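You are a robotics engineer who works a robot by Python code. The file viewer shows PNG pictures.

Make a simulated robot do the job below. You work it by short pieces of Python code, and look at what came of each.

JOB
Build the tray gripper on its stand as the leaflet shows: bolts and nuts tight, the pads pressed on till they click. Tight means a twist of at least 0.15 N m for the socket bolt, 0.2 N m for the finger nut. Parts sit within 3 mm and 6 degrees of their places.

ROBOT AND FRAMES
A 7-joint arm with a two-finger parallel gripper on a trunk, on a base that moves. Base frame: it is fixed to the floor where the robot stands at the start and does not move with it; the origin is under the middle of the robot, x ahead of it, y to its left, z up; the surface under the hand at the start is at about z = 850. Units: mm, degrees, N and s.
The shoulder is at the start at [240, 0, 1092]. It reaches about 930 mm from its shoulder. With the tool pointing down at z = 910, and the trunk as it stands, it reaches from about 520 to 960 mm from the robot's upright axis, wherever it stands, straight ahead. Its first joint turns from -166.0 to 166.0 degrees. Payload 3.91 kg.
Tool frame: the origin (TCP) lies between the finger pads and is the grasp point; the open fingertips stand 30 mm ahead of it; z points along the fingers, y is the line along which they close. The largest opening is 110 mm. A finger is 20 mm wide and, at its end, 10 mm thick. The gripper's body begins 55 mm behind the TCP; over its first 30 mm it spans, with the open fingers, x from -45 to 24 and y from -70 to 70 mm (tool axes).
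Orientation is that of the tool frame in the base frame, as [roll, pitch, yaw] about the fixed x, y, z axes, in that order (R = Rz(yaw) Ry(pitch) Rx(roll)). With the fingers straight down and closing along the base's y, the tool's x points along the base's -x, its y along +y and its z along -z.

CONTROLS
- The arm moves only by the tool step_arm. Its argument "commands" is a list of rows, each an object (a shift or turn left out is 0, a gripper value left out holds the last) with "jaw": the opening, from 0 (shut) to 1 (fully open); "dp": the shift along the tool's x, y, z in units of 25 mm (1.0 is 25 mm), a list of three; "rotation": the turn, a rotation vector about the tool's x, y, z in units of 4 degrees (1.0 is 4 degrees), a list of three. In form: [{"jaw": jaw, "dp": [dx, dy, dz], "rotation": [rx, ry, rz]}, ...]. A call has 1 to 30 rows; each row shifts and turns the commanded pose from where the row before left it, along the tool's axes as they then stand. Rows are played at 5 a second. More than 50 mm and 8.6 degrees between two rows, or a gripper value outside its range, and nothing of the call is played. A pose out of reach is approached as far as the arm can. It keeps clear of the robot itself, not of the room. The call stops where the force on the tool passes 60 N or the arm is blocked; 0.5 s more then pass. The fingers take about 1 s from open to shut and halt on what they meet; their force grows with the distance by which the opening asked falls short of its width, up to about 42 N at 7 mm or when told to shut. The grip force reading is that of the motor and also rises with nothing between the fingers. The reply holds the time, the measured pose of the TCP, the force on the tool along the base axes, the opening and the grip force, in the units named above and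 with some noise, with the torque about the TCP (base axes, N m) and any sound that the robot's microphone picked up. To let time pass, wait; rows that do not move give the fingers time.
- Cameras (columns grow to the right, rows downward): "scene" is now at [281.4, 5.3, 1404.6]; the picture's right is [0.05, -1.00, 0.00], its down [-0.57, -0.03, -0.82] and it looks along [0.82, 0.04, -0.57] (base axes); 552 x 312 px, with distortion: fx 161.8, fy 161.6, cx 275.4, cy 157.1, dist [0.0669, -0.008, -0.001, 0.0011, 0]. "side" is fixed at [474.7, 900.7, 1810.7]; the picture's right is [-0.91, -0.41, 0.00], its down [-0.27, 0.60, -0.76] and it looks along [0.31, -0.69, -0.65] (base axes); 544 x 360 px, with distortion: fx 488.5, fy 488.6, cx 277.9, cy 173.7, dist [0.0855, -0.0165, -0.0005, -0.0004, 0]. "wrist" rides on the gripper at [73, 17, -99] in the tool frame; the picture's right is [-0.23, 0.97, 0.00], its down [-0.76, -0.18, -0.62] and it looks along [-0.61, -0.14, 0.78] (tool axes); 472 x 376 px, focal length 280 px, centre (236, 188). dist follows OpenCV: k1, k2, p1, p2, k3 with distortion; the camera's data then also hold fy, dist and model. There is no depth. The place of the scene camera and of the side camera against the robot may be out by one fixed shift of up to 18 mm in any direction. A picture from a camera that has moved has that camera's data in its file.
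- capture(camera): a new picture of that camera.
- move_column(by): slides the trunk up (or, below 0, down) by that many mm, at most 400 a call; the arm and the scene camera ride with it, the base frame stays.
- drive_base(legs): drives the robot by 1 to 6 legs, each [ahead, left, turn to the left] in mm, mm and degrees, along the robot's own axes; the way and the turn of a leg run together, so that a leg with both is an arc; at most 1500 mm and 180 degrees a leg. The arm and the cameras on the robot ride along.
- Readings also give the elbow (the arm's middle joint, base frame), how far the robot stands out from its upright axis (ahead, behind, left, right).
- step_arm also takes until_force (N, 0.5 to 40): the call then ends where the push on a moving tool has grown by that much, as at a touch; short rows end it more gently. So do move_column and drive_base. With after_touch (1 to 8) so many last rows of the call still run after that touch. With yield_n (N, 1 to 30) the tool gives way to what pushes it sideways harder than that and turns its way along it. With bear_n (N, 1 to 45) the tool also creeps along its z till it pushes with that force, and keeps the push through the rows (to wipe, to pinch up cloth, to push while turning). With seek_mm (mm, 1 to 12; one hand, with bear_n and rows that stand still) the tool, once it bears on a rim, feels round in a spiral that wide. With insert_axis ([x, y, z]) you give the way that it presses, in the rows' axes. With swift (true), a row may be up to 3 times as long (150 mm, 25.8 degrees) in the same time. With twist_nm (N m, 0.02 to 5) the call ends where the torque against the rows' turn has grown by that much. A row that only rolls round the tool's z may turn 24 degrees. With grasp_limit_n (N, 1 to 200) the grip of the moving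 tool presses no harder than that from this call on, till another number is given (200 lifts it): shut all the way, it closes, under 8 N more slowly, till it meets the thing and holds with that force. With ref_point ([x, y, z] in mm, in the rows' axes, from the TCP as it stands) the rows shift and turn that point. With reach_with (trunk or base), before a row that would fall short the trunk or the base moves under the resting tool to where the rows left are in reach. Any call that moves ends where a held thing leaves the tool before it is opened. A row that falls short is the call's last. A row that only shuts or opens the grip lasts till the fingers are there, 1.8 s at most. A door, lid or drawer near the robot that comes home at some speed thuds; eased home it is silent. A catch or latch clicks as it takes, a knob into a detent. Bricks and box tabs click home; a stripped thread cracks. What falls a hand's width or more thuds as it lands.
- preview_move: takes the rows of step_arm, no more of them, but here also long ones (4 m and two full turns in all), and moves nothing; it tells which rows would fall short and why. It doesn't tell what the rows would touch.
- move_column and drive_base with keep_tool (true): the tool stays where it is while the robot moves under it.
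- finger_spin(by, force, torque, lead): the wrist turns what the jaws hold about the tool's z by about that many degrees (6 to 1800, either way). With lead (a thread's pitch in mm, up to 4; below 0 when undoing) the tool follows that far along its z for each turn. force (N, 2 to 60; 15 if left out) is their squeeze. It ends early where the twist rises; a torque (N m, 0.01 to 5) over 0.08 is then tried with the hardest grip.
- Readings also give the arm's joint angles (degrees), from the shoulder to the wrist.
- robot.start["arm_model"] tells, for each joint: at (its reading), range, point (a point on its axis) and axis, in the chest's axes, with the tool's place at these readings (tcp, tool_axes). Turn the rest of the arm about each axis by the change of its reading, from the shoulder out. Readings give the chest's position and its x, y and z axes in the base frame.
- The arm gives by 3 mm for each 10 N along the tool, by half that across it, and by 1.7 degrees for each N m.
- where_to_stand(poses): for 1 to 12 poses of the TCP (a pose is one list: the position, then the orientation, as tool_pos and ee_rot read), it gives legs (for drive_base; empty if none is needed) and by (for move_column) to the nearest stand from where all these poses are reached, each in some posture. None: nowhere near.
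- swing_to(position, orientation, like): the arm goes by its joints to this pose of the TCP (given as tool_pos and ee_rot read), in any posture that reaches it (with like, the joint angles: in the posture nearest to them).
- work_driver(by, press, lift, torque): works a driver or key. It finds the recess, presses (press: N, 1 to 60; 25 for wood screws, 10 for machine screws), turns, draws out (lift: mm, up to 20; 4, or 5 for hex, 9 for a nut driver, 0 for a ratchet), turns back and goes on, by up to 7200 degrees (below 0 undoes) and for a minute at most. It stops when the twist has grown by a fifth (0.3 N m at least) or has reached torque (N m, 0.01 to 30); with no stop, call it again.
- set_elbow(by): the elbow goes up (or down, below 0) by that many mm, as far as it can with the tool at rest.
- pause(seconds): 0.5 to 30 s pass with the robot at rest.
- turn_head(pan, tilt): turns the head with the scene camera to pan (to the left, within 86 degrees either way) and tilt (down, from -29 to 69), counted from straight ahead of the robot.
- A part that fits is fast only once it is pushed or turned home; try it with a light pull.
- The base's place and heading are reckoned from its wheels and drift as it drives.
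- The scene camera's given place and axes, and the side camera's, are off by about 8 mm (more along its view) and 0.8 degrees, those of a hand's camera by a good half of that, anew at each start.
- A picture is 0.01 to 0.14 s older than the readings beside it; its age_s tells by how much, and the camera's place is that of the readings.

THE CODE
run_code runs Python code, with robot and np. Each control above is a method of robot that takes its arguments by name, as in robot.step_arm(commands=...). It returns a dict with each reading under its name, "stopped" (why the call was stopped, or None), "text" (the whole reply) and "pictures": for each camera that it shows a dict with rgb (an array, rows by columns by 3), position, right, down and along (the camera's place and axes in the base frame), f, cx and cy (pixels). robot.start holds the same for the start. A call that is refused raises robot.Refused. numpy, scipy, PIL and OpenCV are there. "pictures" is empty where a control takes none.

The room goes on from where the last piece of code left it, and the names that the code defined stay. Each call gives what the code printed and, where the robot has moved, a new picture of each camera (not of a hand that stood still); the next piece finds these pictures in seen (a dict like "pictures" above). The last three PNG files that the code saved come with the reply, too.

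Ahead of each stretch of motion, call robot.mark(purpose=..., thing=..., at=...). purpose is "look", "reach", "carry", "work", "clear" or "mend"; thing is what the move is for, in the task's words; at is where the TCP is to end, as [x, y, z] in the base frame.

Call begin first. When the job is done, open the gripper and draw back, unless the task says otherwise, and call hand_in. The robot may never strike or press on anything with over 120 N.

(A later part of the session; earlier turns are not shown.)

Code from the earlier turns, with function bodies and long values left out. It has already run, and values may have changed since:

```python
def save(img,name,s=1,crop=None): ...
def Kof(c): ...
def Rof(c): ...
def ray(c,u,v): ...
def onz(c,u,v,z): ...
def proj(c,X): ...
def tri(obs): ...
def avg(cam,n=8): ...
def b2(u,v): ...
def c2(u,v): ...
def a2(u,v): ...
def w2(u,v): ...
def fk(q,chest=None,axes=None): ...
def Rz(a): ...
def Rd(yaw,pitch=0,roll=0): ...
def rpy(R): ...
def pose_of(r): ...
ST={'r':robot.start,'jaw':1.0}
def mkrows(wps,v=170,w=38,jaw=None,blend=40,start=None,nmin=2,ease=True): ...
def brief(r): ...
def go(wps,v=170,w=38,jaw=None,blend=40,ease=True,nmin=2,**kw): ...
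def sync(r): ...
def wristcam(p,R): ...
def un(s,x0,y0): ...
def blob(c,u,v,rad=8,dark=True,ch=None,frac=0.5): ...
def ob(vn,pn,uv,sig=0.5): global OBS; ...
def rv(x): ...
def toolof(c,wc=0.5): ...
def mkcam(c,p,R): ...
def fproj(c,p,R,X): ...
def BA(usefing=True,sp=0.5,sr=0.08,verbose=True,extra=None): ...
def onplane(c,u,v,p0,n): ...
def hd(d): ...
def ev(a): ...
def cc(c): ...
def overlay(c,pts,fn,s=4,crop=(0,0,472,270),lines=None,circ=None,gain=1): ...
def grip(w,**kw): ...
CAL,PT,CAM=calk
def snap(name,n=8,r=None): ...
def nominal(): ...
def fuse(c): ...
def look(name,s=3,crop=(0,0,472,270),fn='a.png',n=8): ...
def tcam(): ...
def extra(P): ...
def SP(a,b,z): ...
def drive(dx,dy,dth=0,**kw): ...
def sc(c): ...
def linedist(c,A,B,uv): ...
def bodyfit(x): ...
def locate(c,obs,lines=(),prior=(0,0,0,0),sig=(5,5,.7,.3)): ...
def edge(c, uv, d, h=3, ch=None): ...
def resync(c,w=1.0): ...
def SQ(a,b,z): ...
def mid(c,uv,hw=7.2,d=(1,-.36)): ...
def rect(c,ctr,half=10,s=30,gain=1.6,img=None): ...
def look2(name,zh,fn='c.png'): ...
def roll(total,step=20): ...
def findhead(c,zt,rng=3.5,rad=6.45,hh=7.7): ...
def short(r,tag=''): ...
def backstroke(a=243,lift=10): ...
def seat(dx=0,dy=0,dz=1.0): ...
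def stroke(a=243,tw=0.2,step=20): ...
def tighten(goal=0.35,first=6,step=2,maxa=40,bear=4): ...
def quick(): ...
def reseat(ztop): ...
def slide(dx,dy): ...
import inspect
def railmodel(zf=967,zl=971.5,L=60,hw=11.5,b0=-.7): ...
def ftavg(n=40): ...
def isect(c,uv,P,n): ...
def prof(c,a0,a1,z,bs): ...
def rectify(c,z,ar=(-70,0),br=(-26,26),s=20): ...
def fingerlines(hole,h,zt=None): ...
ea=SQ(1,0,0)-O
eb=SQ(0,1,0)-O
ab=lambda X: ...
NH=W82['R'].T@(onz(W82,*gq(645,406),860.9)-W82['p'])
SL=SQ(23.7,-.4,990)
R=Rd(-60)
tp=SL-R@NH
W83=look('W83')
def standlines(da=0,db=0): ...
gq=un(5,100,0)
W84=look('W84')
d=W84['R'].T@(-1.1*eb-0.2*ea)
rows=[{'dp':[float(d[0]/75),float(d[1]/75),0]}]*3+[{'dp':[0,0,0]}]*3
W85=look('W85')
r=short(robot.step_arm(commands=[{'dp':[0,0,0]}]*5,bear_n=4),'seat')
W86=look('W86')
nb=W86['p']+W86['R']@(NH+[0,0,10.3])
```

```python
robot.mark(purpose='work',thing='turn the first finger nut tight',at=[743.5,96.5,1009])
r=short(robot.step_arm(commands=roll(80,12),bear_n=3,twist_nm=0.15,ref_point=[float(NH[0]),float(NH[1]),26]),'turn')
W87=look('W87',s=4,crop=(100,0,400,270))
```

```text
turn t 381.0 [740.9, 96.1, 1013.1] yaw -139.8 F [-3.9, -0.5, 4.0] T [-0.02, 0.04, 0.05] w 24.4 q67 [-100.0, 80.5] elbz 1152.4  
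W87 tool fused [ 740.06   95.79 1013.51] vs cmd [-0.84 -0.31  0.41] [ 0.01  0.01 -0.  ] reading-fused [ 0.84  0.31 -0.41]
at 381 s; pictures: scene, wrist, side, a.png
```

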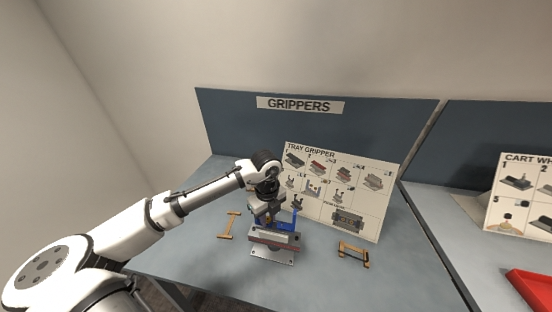

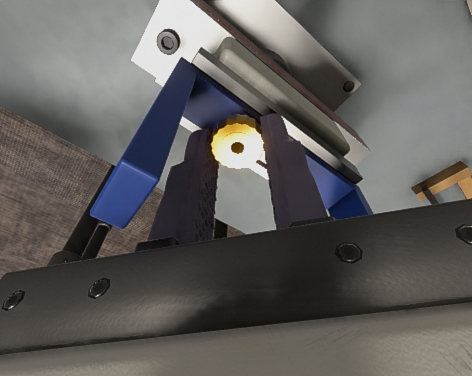

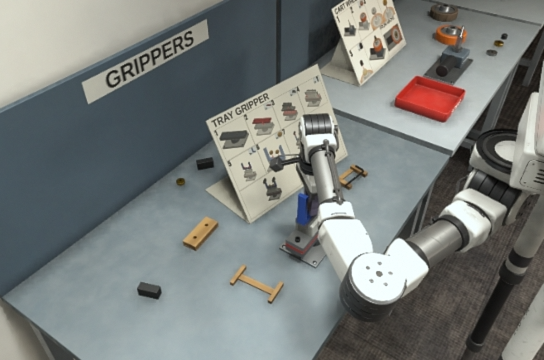

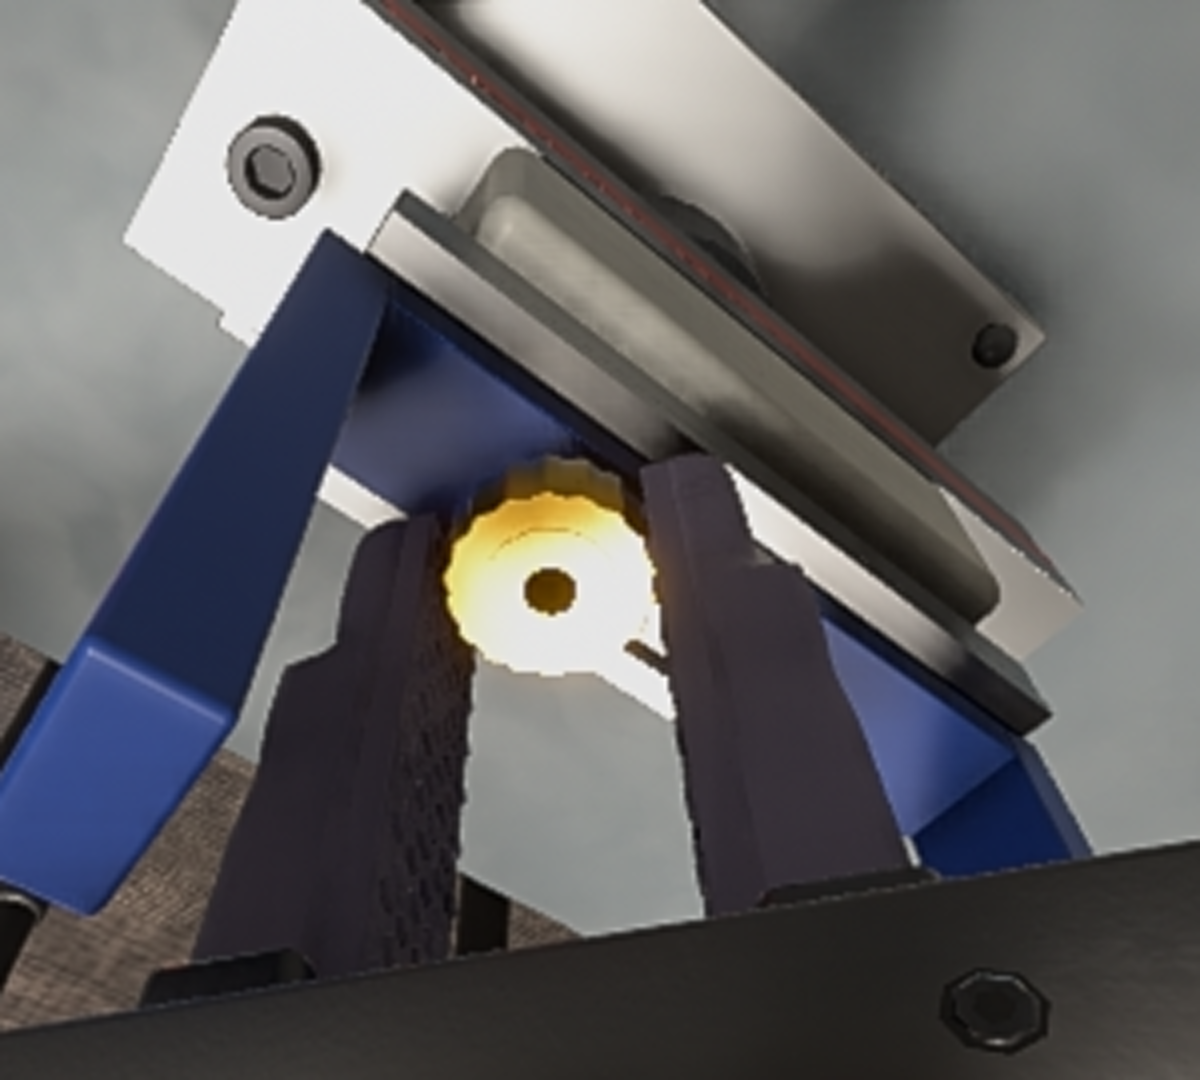

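```python
def raillines(da=0,db=0):
    return [[SQ(a+da,s*b-.4+db,972) for a,b in [(-60.3,12.6),(59.7,12.6),(59.7,17.6),(-60.3,17.6),(-60.3,12.6)]] for s in (1,-1)]
nb=W87['p']+W87['R']@(NH+[0,0,10.3]);print('nut bottom',ab(nb))
nt=W87['p']+W87['R']@NH
print(np.degrees(W87['R'][:,2]),ST['r']['ee_rot'],ST['r']['joint angles'],ST['r']['chest position'])
overlay(W87,[SQ(23.7,-.4,nt[2])],'a.png',s=5,crop=(80,0,400,260),lines=standlines()+raillines(),circ=[(nt,3.2)])
```

```text
nut bottom [ 21.97   1.49 982.34]
[ -0.23  -0.04 -57.3 ] [-179.9, 0.2, 40.2] [-69.1, 88.6, 78.5, 128.1, -96.3, -100.0, 80.5] [269.7, 58.5, 1155.4]
at 381 s; pictures: a.png
```

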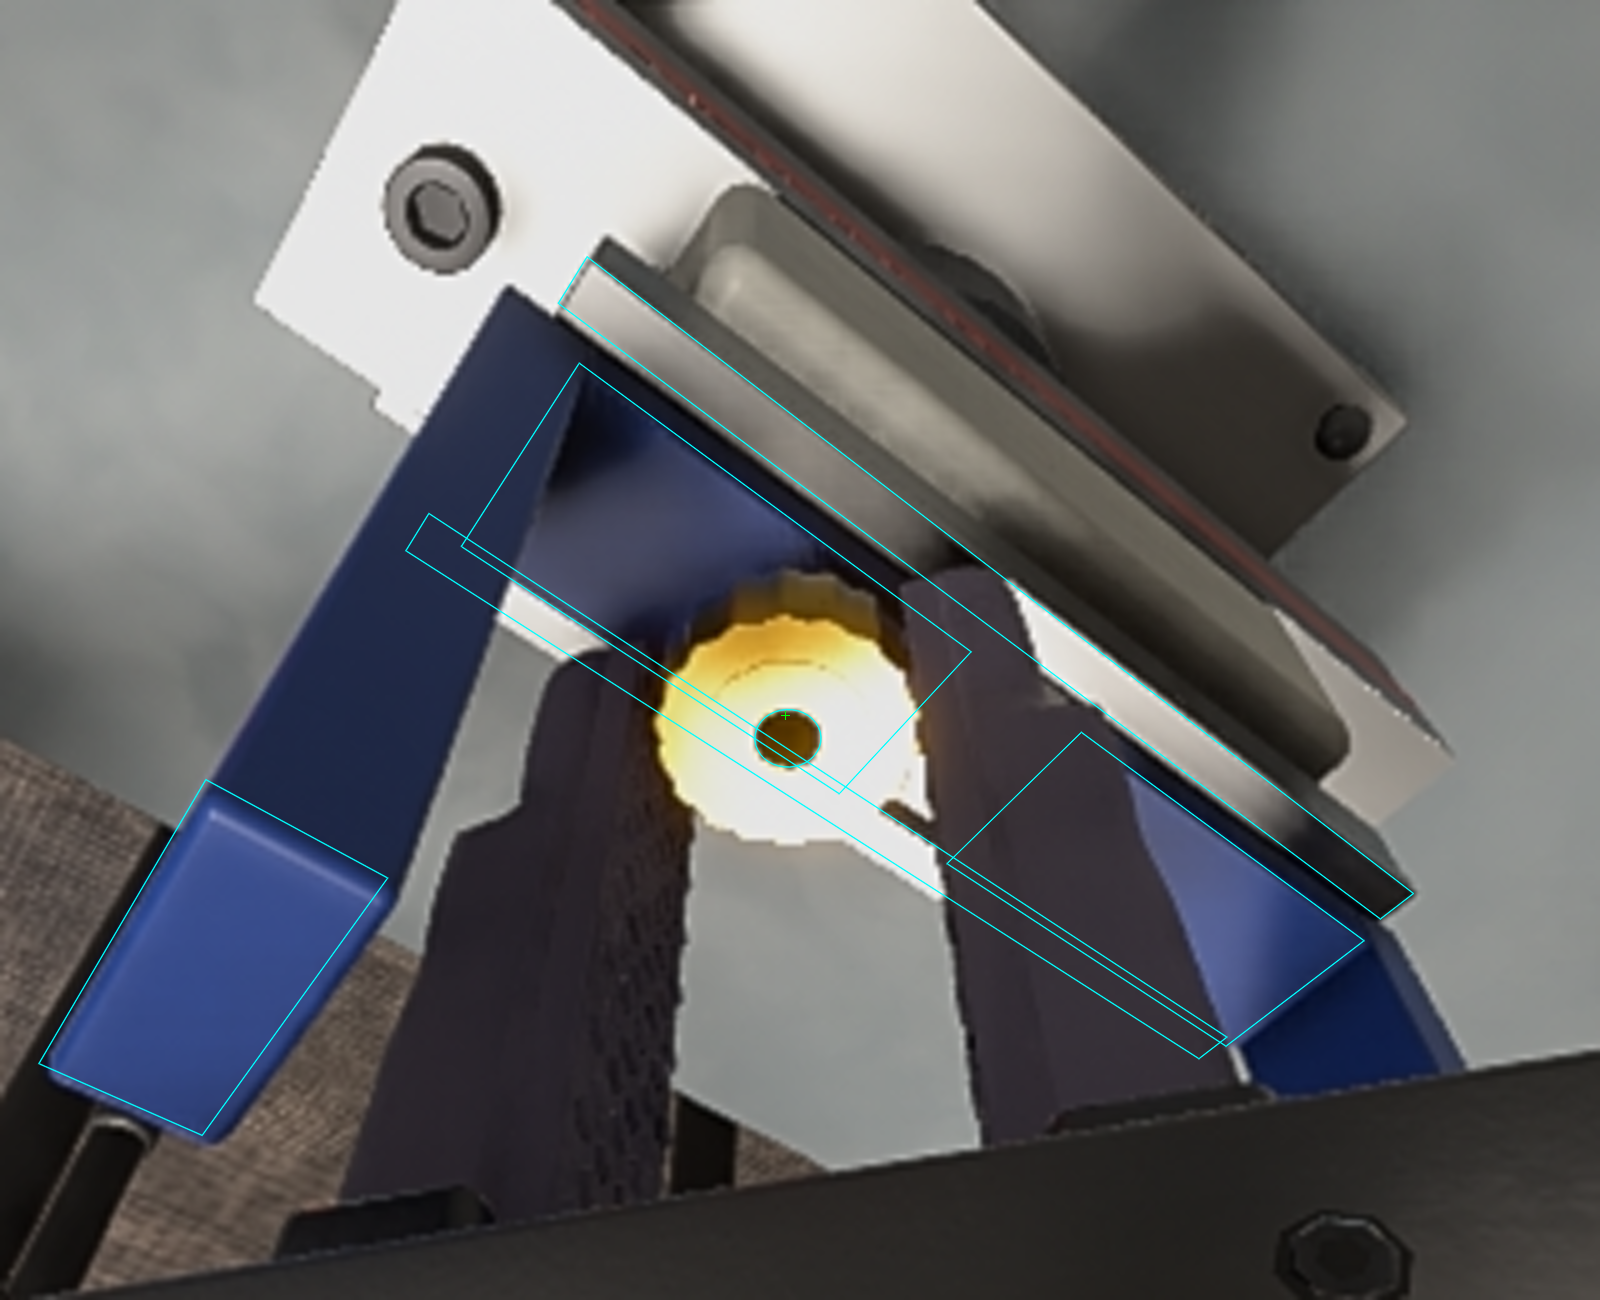

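```python
def rowsT(total,step,dw,Rstart):
    rows=roll(total,step);R=Rstart.copy();n=len(rows)
    for row in rows:
        row['dp']=[float(x) for x in R.T@np.array(dw,float)/n/25]
        R=R@Rz(row['rotation'][2]*4)
    return rows
def back(a=80,dw=(0,0,0),op=32):
    return short(robot.step_arm(commands=[{'jaw':op/110}]+rowsT(-a,20,dw,ST['R'])),'back')
def fwd(a=80,dz=0,tw=0.12,step=16):
    return short(robot.step_arm(commands=[{'jaw':0}]+rowsT(a,step,(0,0,-dz),ST['R']),twist_nm=tw),'fwd ')
try:
    print(robot.preview_move(commands=rowsT(-80,20,(0.3,1.8,0.6),ST['R']))['text'])
    r=back(80,(0.3,1.8,0.6))
except robot.Refused as e: print('refused',e)
else:
    W88=look('W88',s=8,crop=(180,90,300,190),fn='b.png')
    r=fwd(80,0.8)
    r=back(80,(0,0,0.55))
    W89=look('W89',s=8,crop=(180,90,300,190),fn='c.png')
```

```text
every row is in reach
back t 383.7 [742.4, 99.0, 1012.4] yaw -59.7 F [0.7, 0.2, 0.0] T [0.03, -0.01, 0.01] w 32.2 q67 [-92.0, 2.0] elbz 1198.6  
W88 tool fused [ 742.99   99.15 1012.69] vs cmd [0.59 0.15 0.29] [ 0.05 -0.03 -0.01] reading-fused [-0.59 -0.15 -0.29]
fwd  t 385.7 [742.7, 99.2, 1013.2] yaw -140.0 F [3.8, -1.0, 2.3] T [-0.01, 0.03, 0.02] w 24.4 q67 [-97.0, 81.4] elbz 1172.7  
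back t 388.2 [741.6, 97.8, 1013.1] yaw -59.6 F [0.3, 1.2, 0.7] T [-0.02, -0.02, 0.01] w 31.8 q67 [-92.3, 1.6] elbz 1197.1  
W89 tool fused [ 741.53   97.92 1012.51] vs cmd [-0.07  0.12 -0.59] [0.11 0.08 0.03] reading-fused [ 0.07 -0.12  0.59]
at 388 s; pictures: scene, wrist, side, b.png, c.png
```

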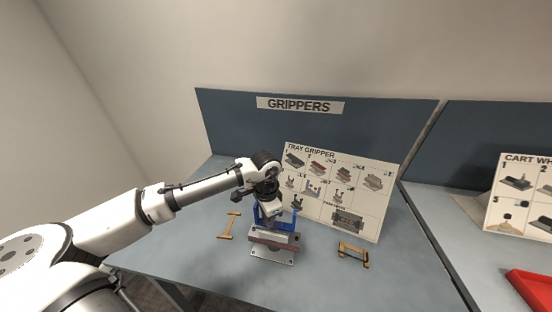

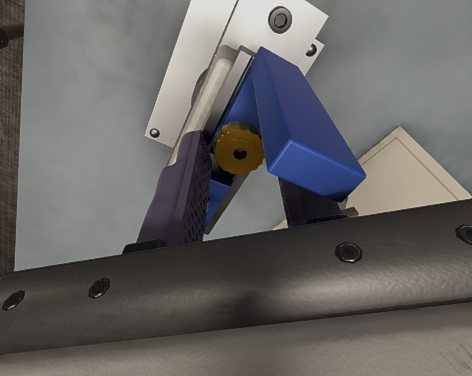

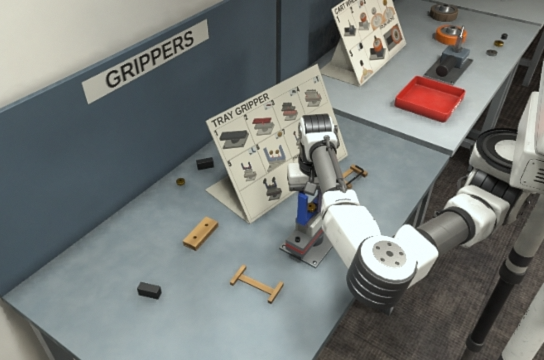

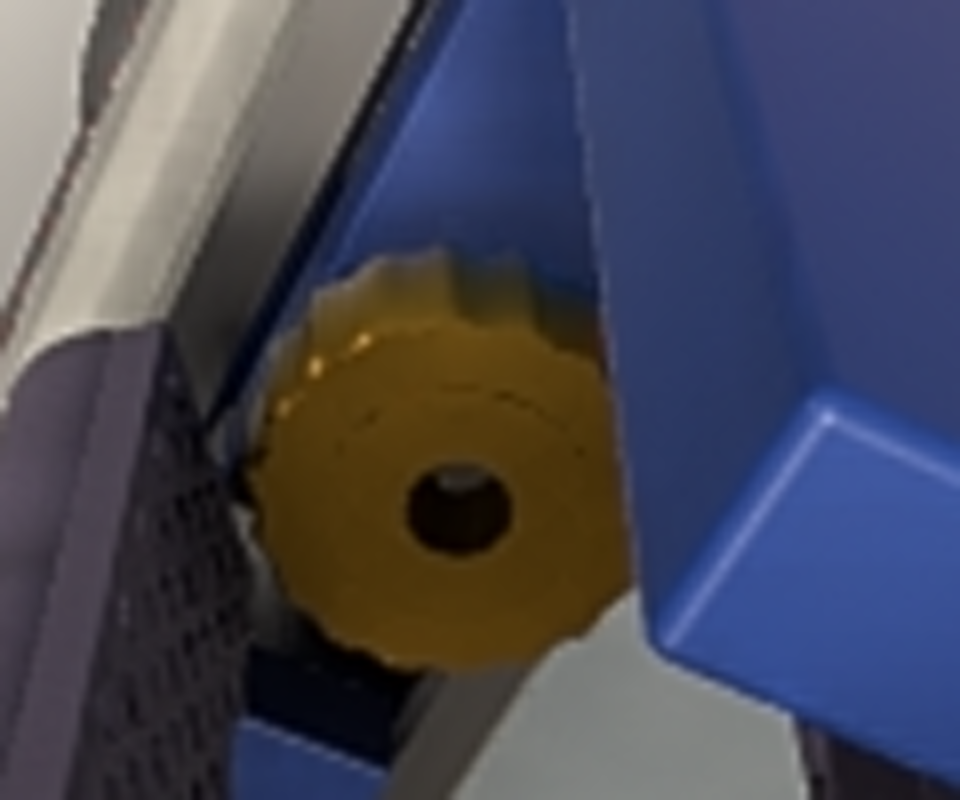

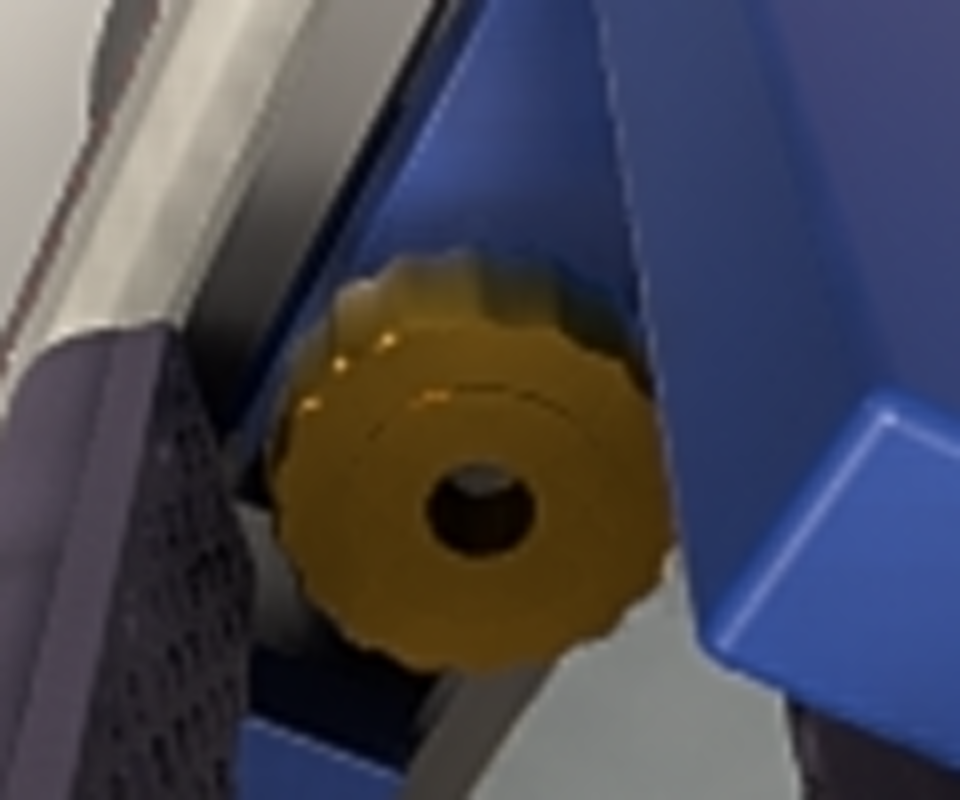

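```python
def cycles(n,dz=0.8,up=0.55,zmin=1010.3):
    for i in range(n):
        r=fwd(80,dz)
        if r['stopped'] or r['ft_torque'][2]>0.1 or np.linalg.norm(r['contact_force'])>10: return r
        r=back(80,(0,0,up))
        if r['stopped'] or np.linalg.norm(r['contact_force'])>4: return r
    return r
r=cycles(4)
W90=look('W90',s=8,crop=(180,90,300,190),fn='c.png')
```

```text
fwd  t 390.6 [743.5, 99.3, 1014.6] yaw -140.1 F [4.2, 0.5, 0.2] T [0.05, 0.01, 0.0] w 24.2 q67 [-97.1, 81.4] elbz 1172.3  
back t 392.7 [741.9, 98.2, 1012.2] yaw -59.9 F [0.1, 0.5, -0.2] T [0.0, 0.02, -0.01] w 32.4 q67 [-92.5, 2.1] elbz 1196.2  
fwd  t 394.9 [744.1, 99.1, 1013.1] yaw -140.1 F [4.0, -0.8, 1.3] T [-0.04, 0.07, 0.02] w 24.2 q67 [-97.4, 81.6] elbz 1165.7  
back t 397.0 [741.6, 97.1, 1012.7] yaw -59.5 F [-0.1, -0.3, -0.2] T [-0.02, 0.0, -0.01] w 32.1 q67 [-92.8, 1.3] elbz 1196.0  
fwd  t 399.2 [742.7, 98.1, 1014.0] yaw -140.1 F [1.0, -2.2, 3.5] T [-0.01, -0.03, 0.04] w 24.6 q67 [-97.3, 81.5] elbz 1166.1  
back t 401.2 [742.3, 98.8, 1011.7] yaw -59.8 F [-0.1, 0.0, 0.7] T [0.01, 0.02, -0.02] w 31.4 q67 [-92.9, 1.7] elbz 1192.5  
fwd  t 403.2 [742.6, 97.4, 1012.9] yaw -140.0 F [2.8, 0.3, 2.6] T [0.01, -0.19, 0.01] w 24.6 q67 [-97.0, 81.4] elbz 1169.1  
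back t 405.7 [742.1, 97.0, 1012.9] yaw -59.7 F [0.2, 0.1, -1.0] T [-0.02, 0.01, -0.01] w 32.5 q67 [-93.2, 1.3] elbz 1190.5  
W90 tool fused [ 743.13   97.08 1012.79] vs cmd [ 1.03  0.08 -0.11] [-0.02 -0.05  0.04] reading-fused [-1.03 -0.08  0.11]
at 406 s; pictures: scene, wrist, side, c.png
```

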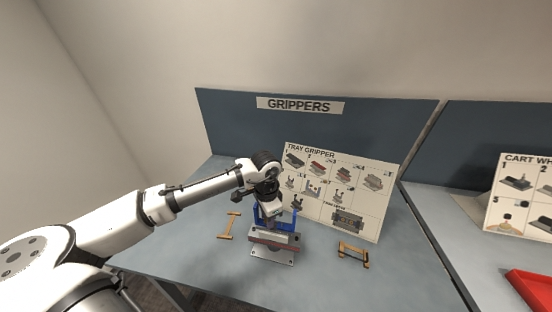

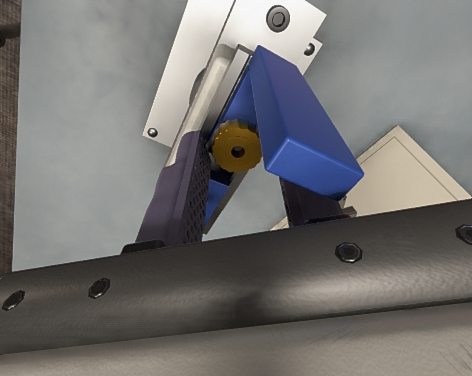

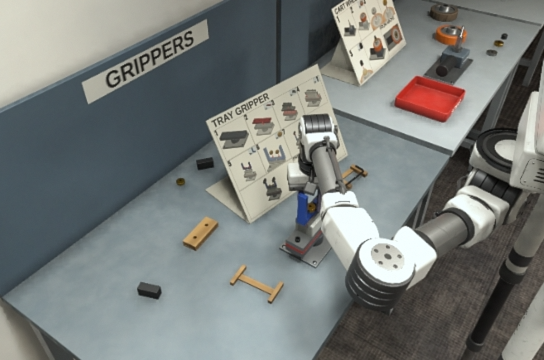

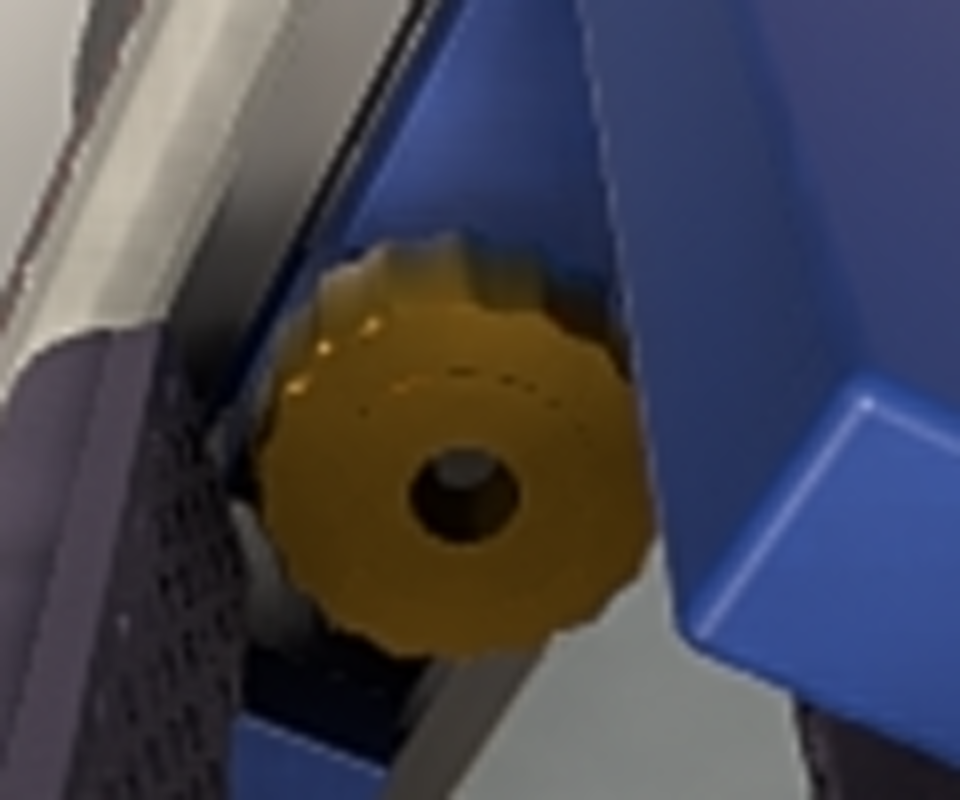

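```python
r=cycles(8,dz=0.6,up=0.3)
W91=look('W91',s=8,crop=(180,90,300,190),fn='c.png')
```

```text
fwd  t 407.9 [742.2, 97.0, 1012.7] yaw -139.9 F [0.8, -0.4, 0.3] T [0.0, 0.04, 0.04] w 24.2 q67 [-97.4, 81.4] elbz 1166.3  
back t 409.8 [741.6, 99.4, 1012.9] yaw -59.8 F [-1.4, 0.2, -0.6] T [-0.02, 0.02, -0.01] w 32.3 q67 [-93.2, 1.5] elbz 1187.8  
fwd  t 412.1 [743.7, 97.3, 1012.9] yaw -140.0 F [1.1, -2.2, 0.4] T [0.01, 0.01, 0.05] w 24.7 q67 [-97.1, 81.3] elbz 1167.4  
back t 414.1 [743.4, 97.0, 1013.2] yaw -60.1 F [0.0, 0.3, 0.2] T [-0.03, 0.01, 0.0] w 31.8 q67 [-93.1, 1.8] elbz 1195.9  
fwd  t 416.3 [743.6, 97.1, 1012.9] yaw -140.0 F [0.3, 0.3, 0.7] T [-0.01, -0.02, 0.02] w 24.5 q67 [-97.5, 81.2] elbz 1167.5  
back t 418.2 [742.2, 98.8, 1013.6] yaw -59.9 F [-0.4, 0.2, 0.3] T [0.0, -0.02, -0.01] w 32.6 q67 [-93.5, 1.7] elbz 1190.7  
fwd  t 420.5 [744.0, 98.6, 1012.9] yaw -139.9 F [3.7, 3.5, 3.3] T [0.01, 0.01, 0.05] w 24.2 q67 [-97.5, 81.4] elbz 1164.1  
back t 422.7 [741.7, 98.4, 1012.3] yaw -59.9 F [0.4, -0.3, -0.6] T [0.01, 0.02, -0.03] w 32.5 q67 [-92.9, 1.8] elbz 1191.4  
fwd  t 425.0 [742.1, 98.4, 1012.1] yaw -139.9 F [2.4, -0.1, 0.6] T [-0.02, 0.06, 0.0] w 24.7 q67 [-98.3, 81.3] elbz 1160.0  
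back t 427.1 [743.1, 98.4, 1011.2] yaw -59.8 F [0.1, 0.0, 0.4] T [0.02, 0.01, -0.01] w 31.6 q67 [-93.6, 1.6] elbz 1188.0  
fwd  t 429.7 [743.1, 98.4, 1011.0] yaw -140.2 F [-1.0, -0.4, -0.4] T [0.0, 0.0, -0.06] w 24.7 q67 [-97.8, 81.4] elbz 1162.1  
back t 432.2 [742.1, 98.1, 1013.4] yaw -60.1 F [0.1, 0.6, 0.0] T [0.01, 0.02, -0.01] w 31.3 q67 [-93.3, 1.9] elbz 1190.5  
fwd  t 434.9 [742.2, 98.3, 1013.2] yaw -139.9 F [0.1, -0.4, -0.4] T [-0.02, 0.02, 0.04] w 24.2 q67 [-97.9, 81.1] elbz 1161.6  
back t 437.0 [742.1, 99.2, 1012.0] yaw -59.8 F [0.0, -0.4, -0.3] T [-0.02, 0.0, -0.01] w 32.1 q67 [-93.0, 1.8] elbz 1190.9  
fwd  t 439.3 [743.9, 98.7, 1011.8] yaw -140.0 F [3.2, 3.6, 3.8] T [0.0, 0.03, 0.03] w 24.4 q67 [-98.1, 81.3] elbz 1161.2  
back t 441.9 [741.4, 98.5, 1011.8] yaw -59.5 F [0.6, -0.6, -0.7] T [0.0, 0.0, 0.02] w 32.0 q67 [-93.7, 1.4] elbz 1188.6  
W91 tool fused [ 741.65   97.87 1011.51] vs cmd [ 0.25 -0.63 -0.29] [-0.02  0.01 -0.11] reading-fused [-0.25  0.63  0.29]
at 442 s; pictures: scene, wrist, side, c.png
```

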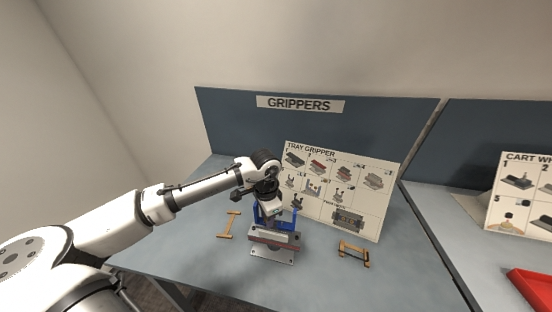

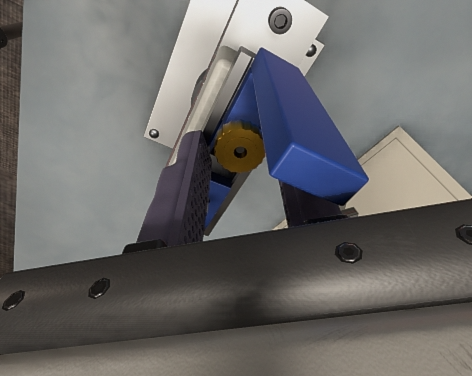

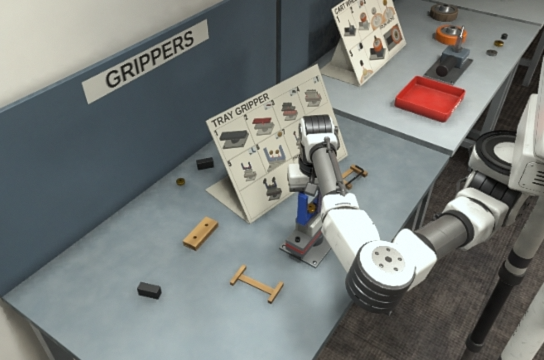

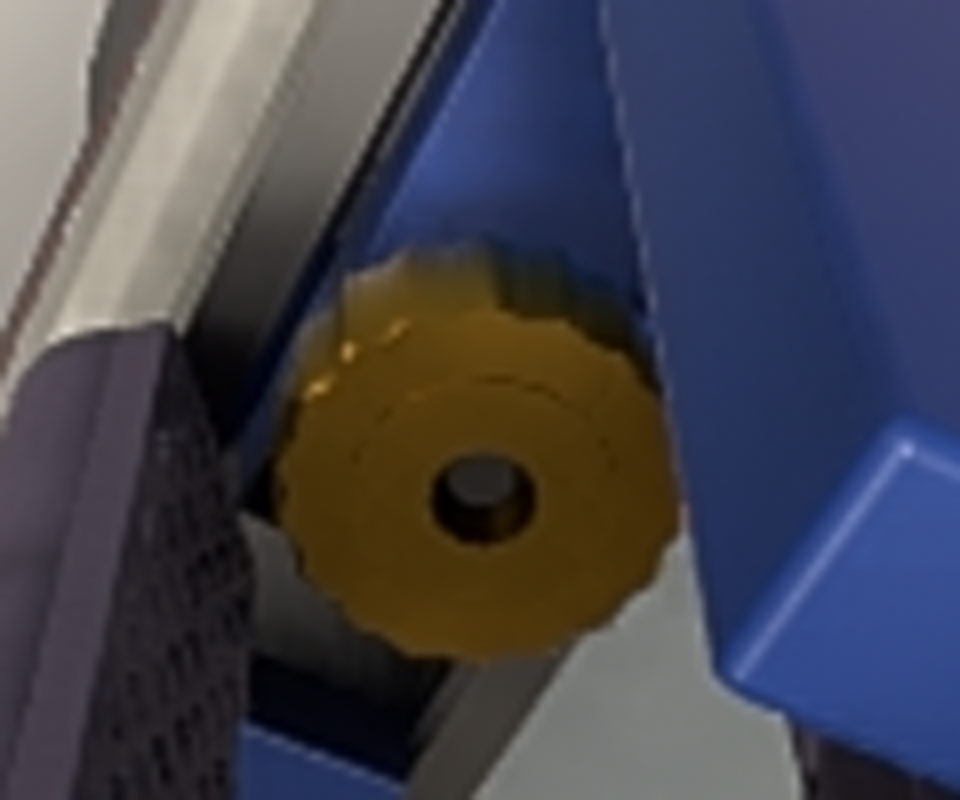

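```python
r=cycles(8,dz=0.4,up=0.3)
W92=look('W92',s=8,crop=(180,90,300,190),fn='c.png')
```

```text
fwd  t 444.1 [743.9, 99.4, 1012.6] yaw -139.9 F [3.0, 1.1, -0.1] T [0.0, -0.17, 0.01] w 24.3 q67 [-98.4, 81.2] elbz 1158.2  
back t 446.1 [740.7, 98.5, 1012.4] yaw -59.6 F [-0.8, 0.2, 0.1] T [0.02, 0.04, 0.02] w 31.7 q67 [-93.6, 1.4] elbz 1186.7  
fwd  t 448.4 [743.2, 98.5, 1011.9] yaw -140.2 F [2.6, -2.6, 0.0] T [0.02, -0.05, 0.04] w 24.2 q67 [-98.2, 81.6] elbz 1161.6  
back t 450.8 [742.5, 98.8, 1011.1] yaw -59.9 F [0.3, -0.4, -0.8] T [-0.01, 0.03, 0.0] w 32.4 q67 [-93.9, 1.8] elbz 1185.4  
fwd  t 452.8 [744.2, 98.7, 1012.0] yaw -140.1 F [4.0, 0.2, 0.5] T [0.05, 0.0, 0.07] w 24.9 q67 [-98.4, 81.5] elbz 1159.2  
back t 455.0 [742.5, 100.3, 1012.2] yaw -59.8 F [-0.5, 0.6, 0.0] T [0.01, -0.01, -0.02] w 32.0 q67 [-93.3, 2.0] elbz 1191.3  
fwd  t 457.4 [744.7, 98.3, 1011.6] yaw -140.0 F [0.8, -0.1, 0.7] T [-0.03, -0.04, 0.02] w 24.6 q67 [-98.3, 81.2] elbz 1159.1 stopped in row 7: the torque grew by the amount asked; the commanded pose is now the measured one 
W92 tool fused [ 743.45   97.69 1012.11] vs cmd [-1.25 -0.61  0.51] [-0.05 -0.05  0.05] reading-fused [ 1.25  0.61 -0.51]
at 457 s; pictures: scene, wrist, side, c.png
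```

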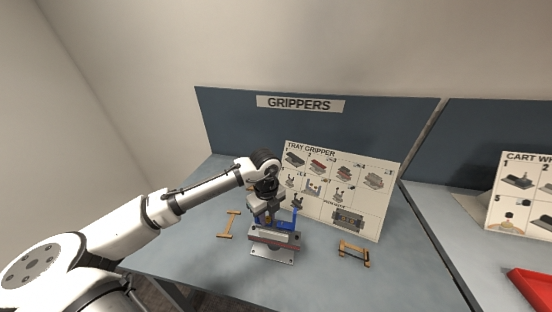

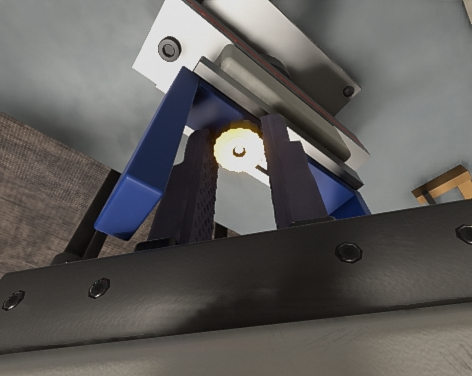

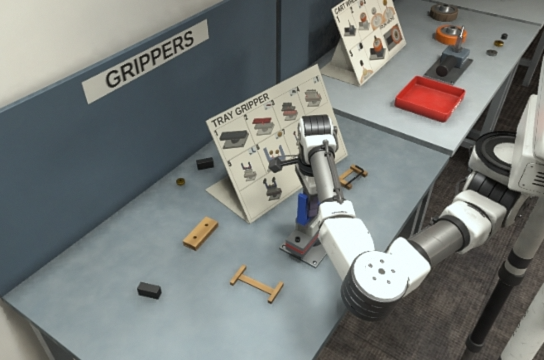

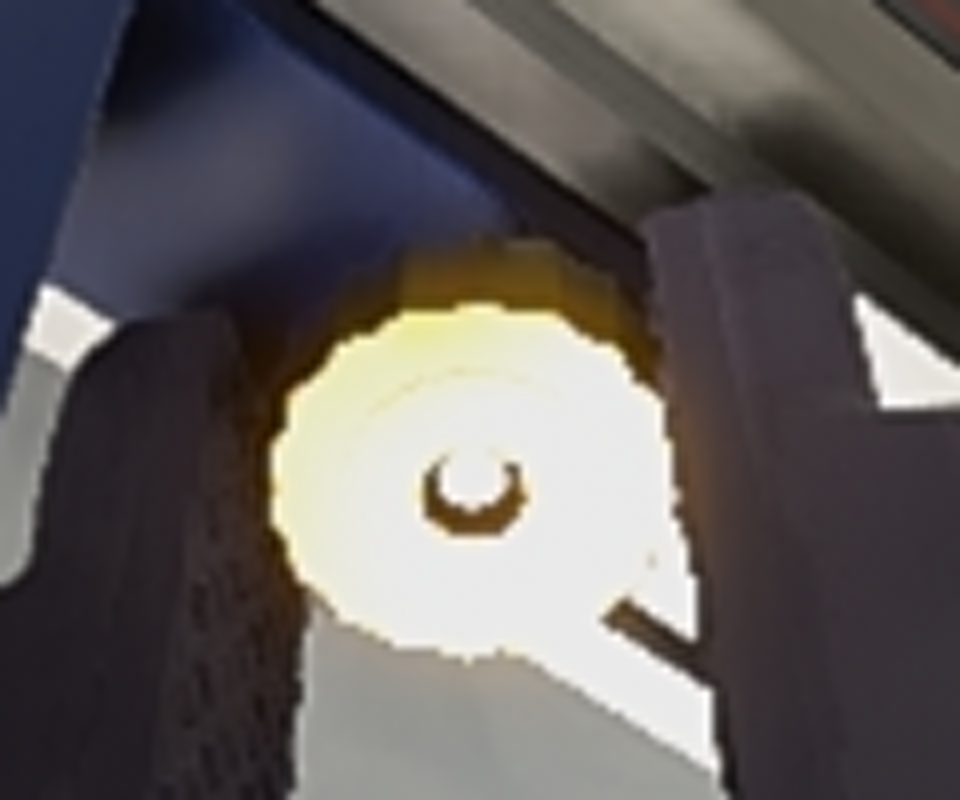

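```python
r=back(70,(-0.4,0.2,-0.3))
r=short(robot.step_arm(commands=[{'jaw':0}]),'shut')
r=tighten(goal=0.34,first=7,step=3,maxa=62,bear=0)
```

```text
back t 459.3 [741.4, 99.5, 1011.4] yaw -69.5 F [0.4, 0.3, -0.5] T [0.01, -0.01, 0.0] w 31.3 q67 [-94.4, 11.5] elbz 1179.9  
shut t 460.1 [741.0, 99.4, 1011.4] yaw -69.5 F [-1.8, -0.5, -0.7] T [-0.01, 0.06, 0.01] w 24.7 q67 [-94.4, 11.5] elbz 1179.9  
tight t 461.0 [741.2, 99.5, 1011.4] yaw -76.1 F [-3.9, 2.7, -0.1] T [-0.04, 0.0, 0.22] w 24.7 q67 [-95.1, 18.0] elbz 1179.4  
tight t 461.5 [741.3, 99.4, 1011.4] yaw -79.1 F [-4.3, 1.8, 0.6] T [-0.01, -0.04, 0.26] w 24.7 q67 [-95.5, 20.9] elbz 1176.3  
tight t 462.0 [741.4, 99.4, 1011.4] yaw -81.9 F [-3.8, 1.0, 2.4] T [0.0, 0.07, 0.33] w 24.7 q67 [-95.8, 23.6] elbz 1175.5  
tight t 462.5 [741.5, 99.5, 1011.4] yaw -85.0 F [-0.6, 2.7, 2.1] T [0.03, 0.02, 0.36] w 24.8 q67 [-95.2, 26.9] elbz 1177.3
at 463 s; pictures: scene, wrist, side
```

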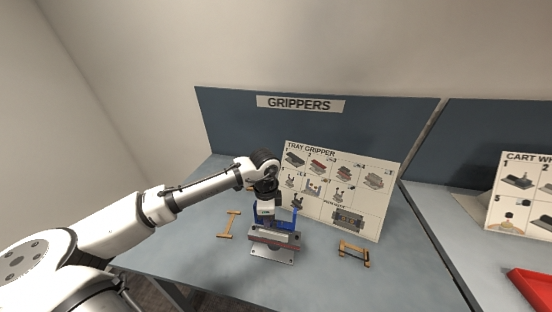

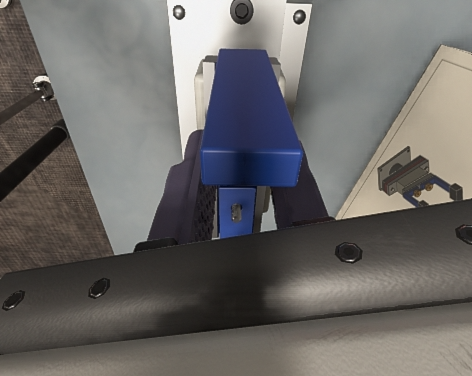

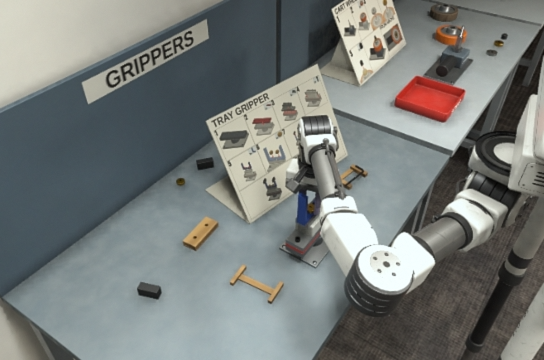

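```python
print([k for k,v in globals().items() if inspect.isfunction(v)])
print(robot.start['arm_model'])
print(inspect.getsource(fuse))
print(PT)
W93=look('W93',s=10,crop=(362,130,472,230),fn='a.png',n=24)
S93=avg('side',24);save(S93['rgb'],'b.png',8,(150,100,290,230))
```

```text
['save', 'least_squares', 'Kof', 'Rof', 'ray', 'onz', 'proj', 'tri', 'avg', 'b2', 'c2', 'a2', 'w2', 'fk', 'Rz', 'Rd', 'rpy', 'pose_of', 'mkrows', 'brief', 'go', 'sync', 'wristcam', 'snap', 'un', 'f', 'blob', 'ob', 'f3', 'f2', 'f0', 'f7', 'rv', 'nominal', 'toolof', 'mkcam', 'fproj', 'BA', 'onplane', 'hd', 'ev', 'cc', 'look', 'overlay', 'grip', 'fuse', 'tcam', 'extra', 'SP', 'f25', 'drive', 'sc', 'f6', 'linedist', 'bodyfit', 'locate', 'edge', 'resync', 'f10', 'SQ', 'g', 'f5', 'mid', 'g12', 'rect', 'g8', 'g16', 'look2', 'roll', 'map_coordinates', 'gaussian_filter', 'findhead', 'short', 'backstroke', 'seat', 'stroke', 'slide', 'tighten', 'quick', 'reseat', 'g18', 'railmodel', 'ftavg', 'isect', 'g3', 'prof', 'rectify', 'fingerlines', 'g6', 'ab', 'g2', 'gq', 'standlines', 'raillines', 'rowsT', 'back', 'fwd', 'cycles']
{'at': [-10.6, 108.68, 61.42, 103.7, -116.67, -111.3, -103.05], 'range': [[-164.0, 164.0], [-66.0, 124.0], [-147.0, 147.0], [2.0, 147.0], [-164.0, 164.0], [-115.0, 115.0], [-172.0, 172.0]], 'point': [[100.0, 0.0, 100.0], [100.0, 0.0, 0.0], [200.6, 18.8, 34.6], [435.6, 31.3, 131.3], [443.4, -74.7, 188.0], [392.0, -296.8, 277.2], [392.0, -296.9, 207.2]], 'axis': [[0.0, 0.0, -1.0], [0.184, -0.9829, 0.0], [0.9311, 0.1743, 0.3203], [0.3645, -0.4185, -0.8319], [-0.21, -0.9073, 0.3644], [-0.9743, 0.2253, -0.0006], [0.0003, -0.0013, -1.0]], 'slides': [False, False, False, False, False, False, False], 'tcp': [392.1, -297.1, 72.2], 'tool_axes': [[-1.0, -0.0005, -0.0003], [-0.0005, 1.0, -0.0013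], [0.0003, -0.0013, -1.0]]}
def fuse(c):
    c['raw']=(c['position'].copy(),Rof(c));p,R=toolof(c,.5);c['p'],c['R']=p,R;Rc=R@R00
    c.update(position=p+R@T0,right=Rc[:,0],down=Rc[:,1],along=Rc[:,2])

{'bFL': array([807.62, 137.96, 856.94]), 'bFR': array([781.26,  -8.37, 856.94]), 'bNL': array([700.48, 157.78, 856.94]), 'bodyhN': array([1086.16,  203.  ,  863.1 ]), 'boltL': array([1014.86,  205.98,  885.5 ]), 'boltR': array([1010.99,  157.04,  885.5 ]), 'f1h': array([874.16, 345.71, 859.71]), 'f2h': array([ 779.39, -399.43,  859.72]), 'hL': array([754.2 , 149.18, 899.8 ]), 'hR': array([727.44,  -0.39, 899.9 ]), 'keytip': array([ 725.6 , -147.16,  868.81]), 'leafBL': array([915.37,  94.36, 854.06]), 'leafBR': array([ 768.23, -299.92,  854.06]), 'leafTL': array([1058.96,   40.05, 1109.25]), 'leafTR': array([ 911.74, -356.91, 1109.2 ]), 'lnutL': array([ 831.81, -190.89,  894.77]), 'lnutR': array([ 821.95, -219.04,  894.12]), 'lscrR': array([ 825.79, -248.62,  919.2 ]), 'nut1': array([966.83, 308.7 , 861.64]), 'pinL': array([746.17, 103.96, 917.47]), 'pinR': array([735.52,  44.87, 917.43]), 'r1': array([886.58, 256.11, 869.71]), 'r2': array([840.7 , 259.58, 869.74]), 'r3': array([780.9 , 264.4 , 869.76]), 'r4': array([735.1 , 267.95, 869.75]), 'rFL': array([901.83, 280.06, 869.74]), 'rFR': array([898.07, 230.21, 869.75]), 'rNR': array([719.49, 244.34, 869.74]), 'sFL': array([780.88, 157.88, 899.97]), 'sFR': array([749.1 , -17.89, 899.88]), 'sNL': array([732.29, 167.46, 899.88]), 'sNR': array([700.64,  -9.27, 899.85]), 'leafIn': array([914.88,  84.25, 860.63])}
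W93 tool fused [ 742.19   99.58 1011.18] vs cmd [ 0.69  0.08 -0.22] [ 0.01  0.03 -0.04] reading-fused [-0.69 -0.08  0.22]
at 463 s; pictures: a.png, b.png
```

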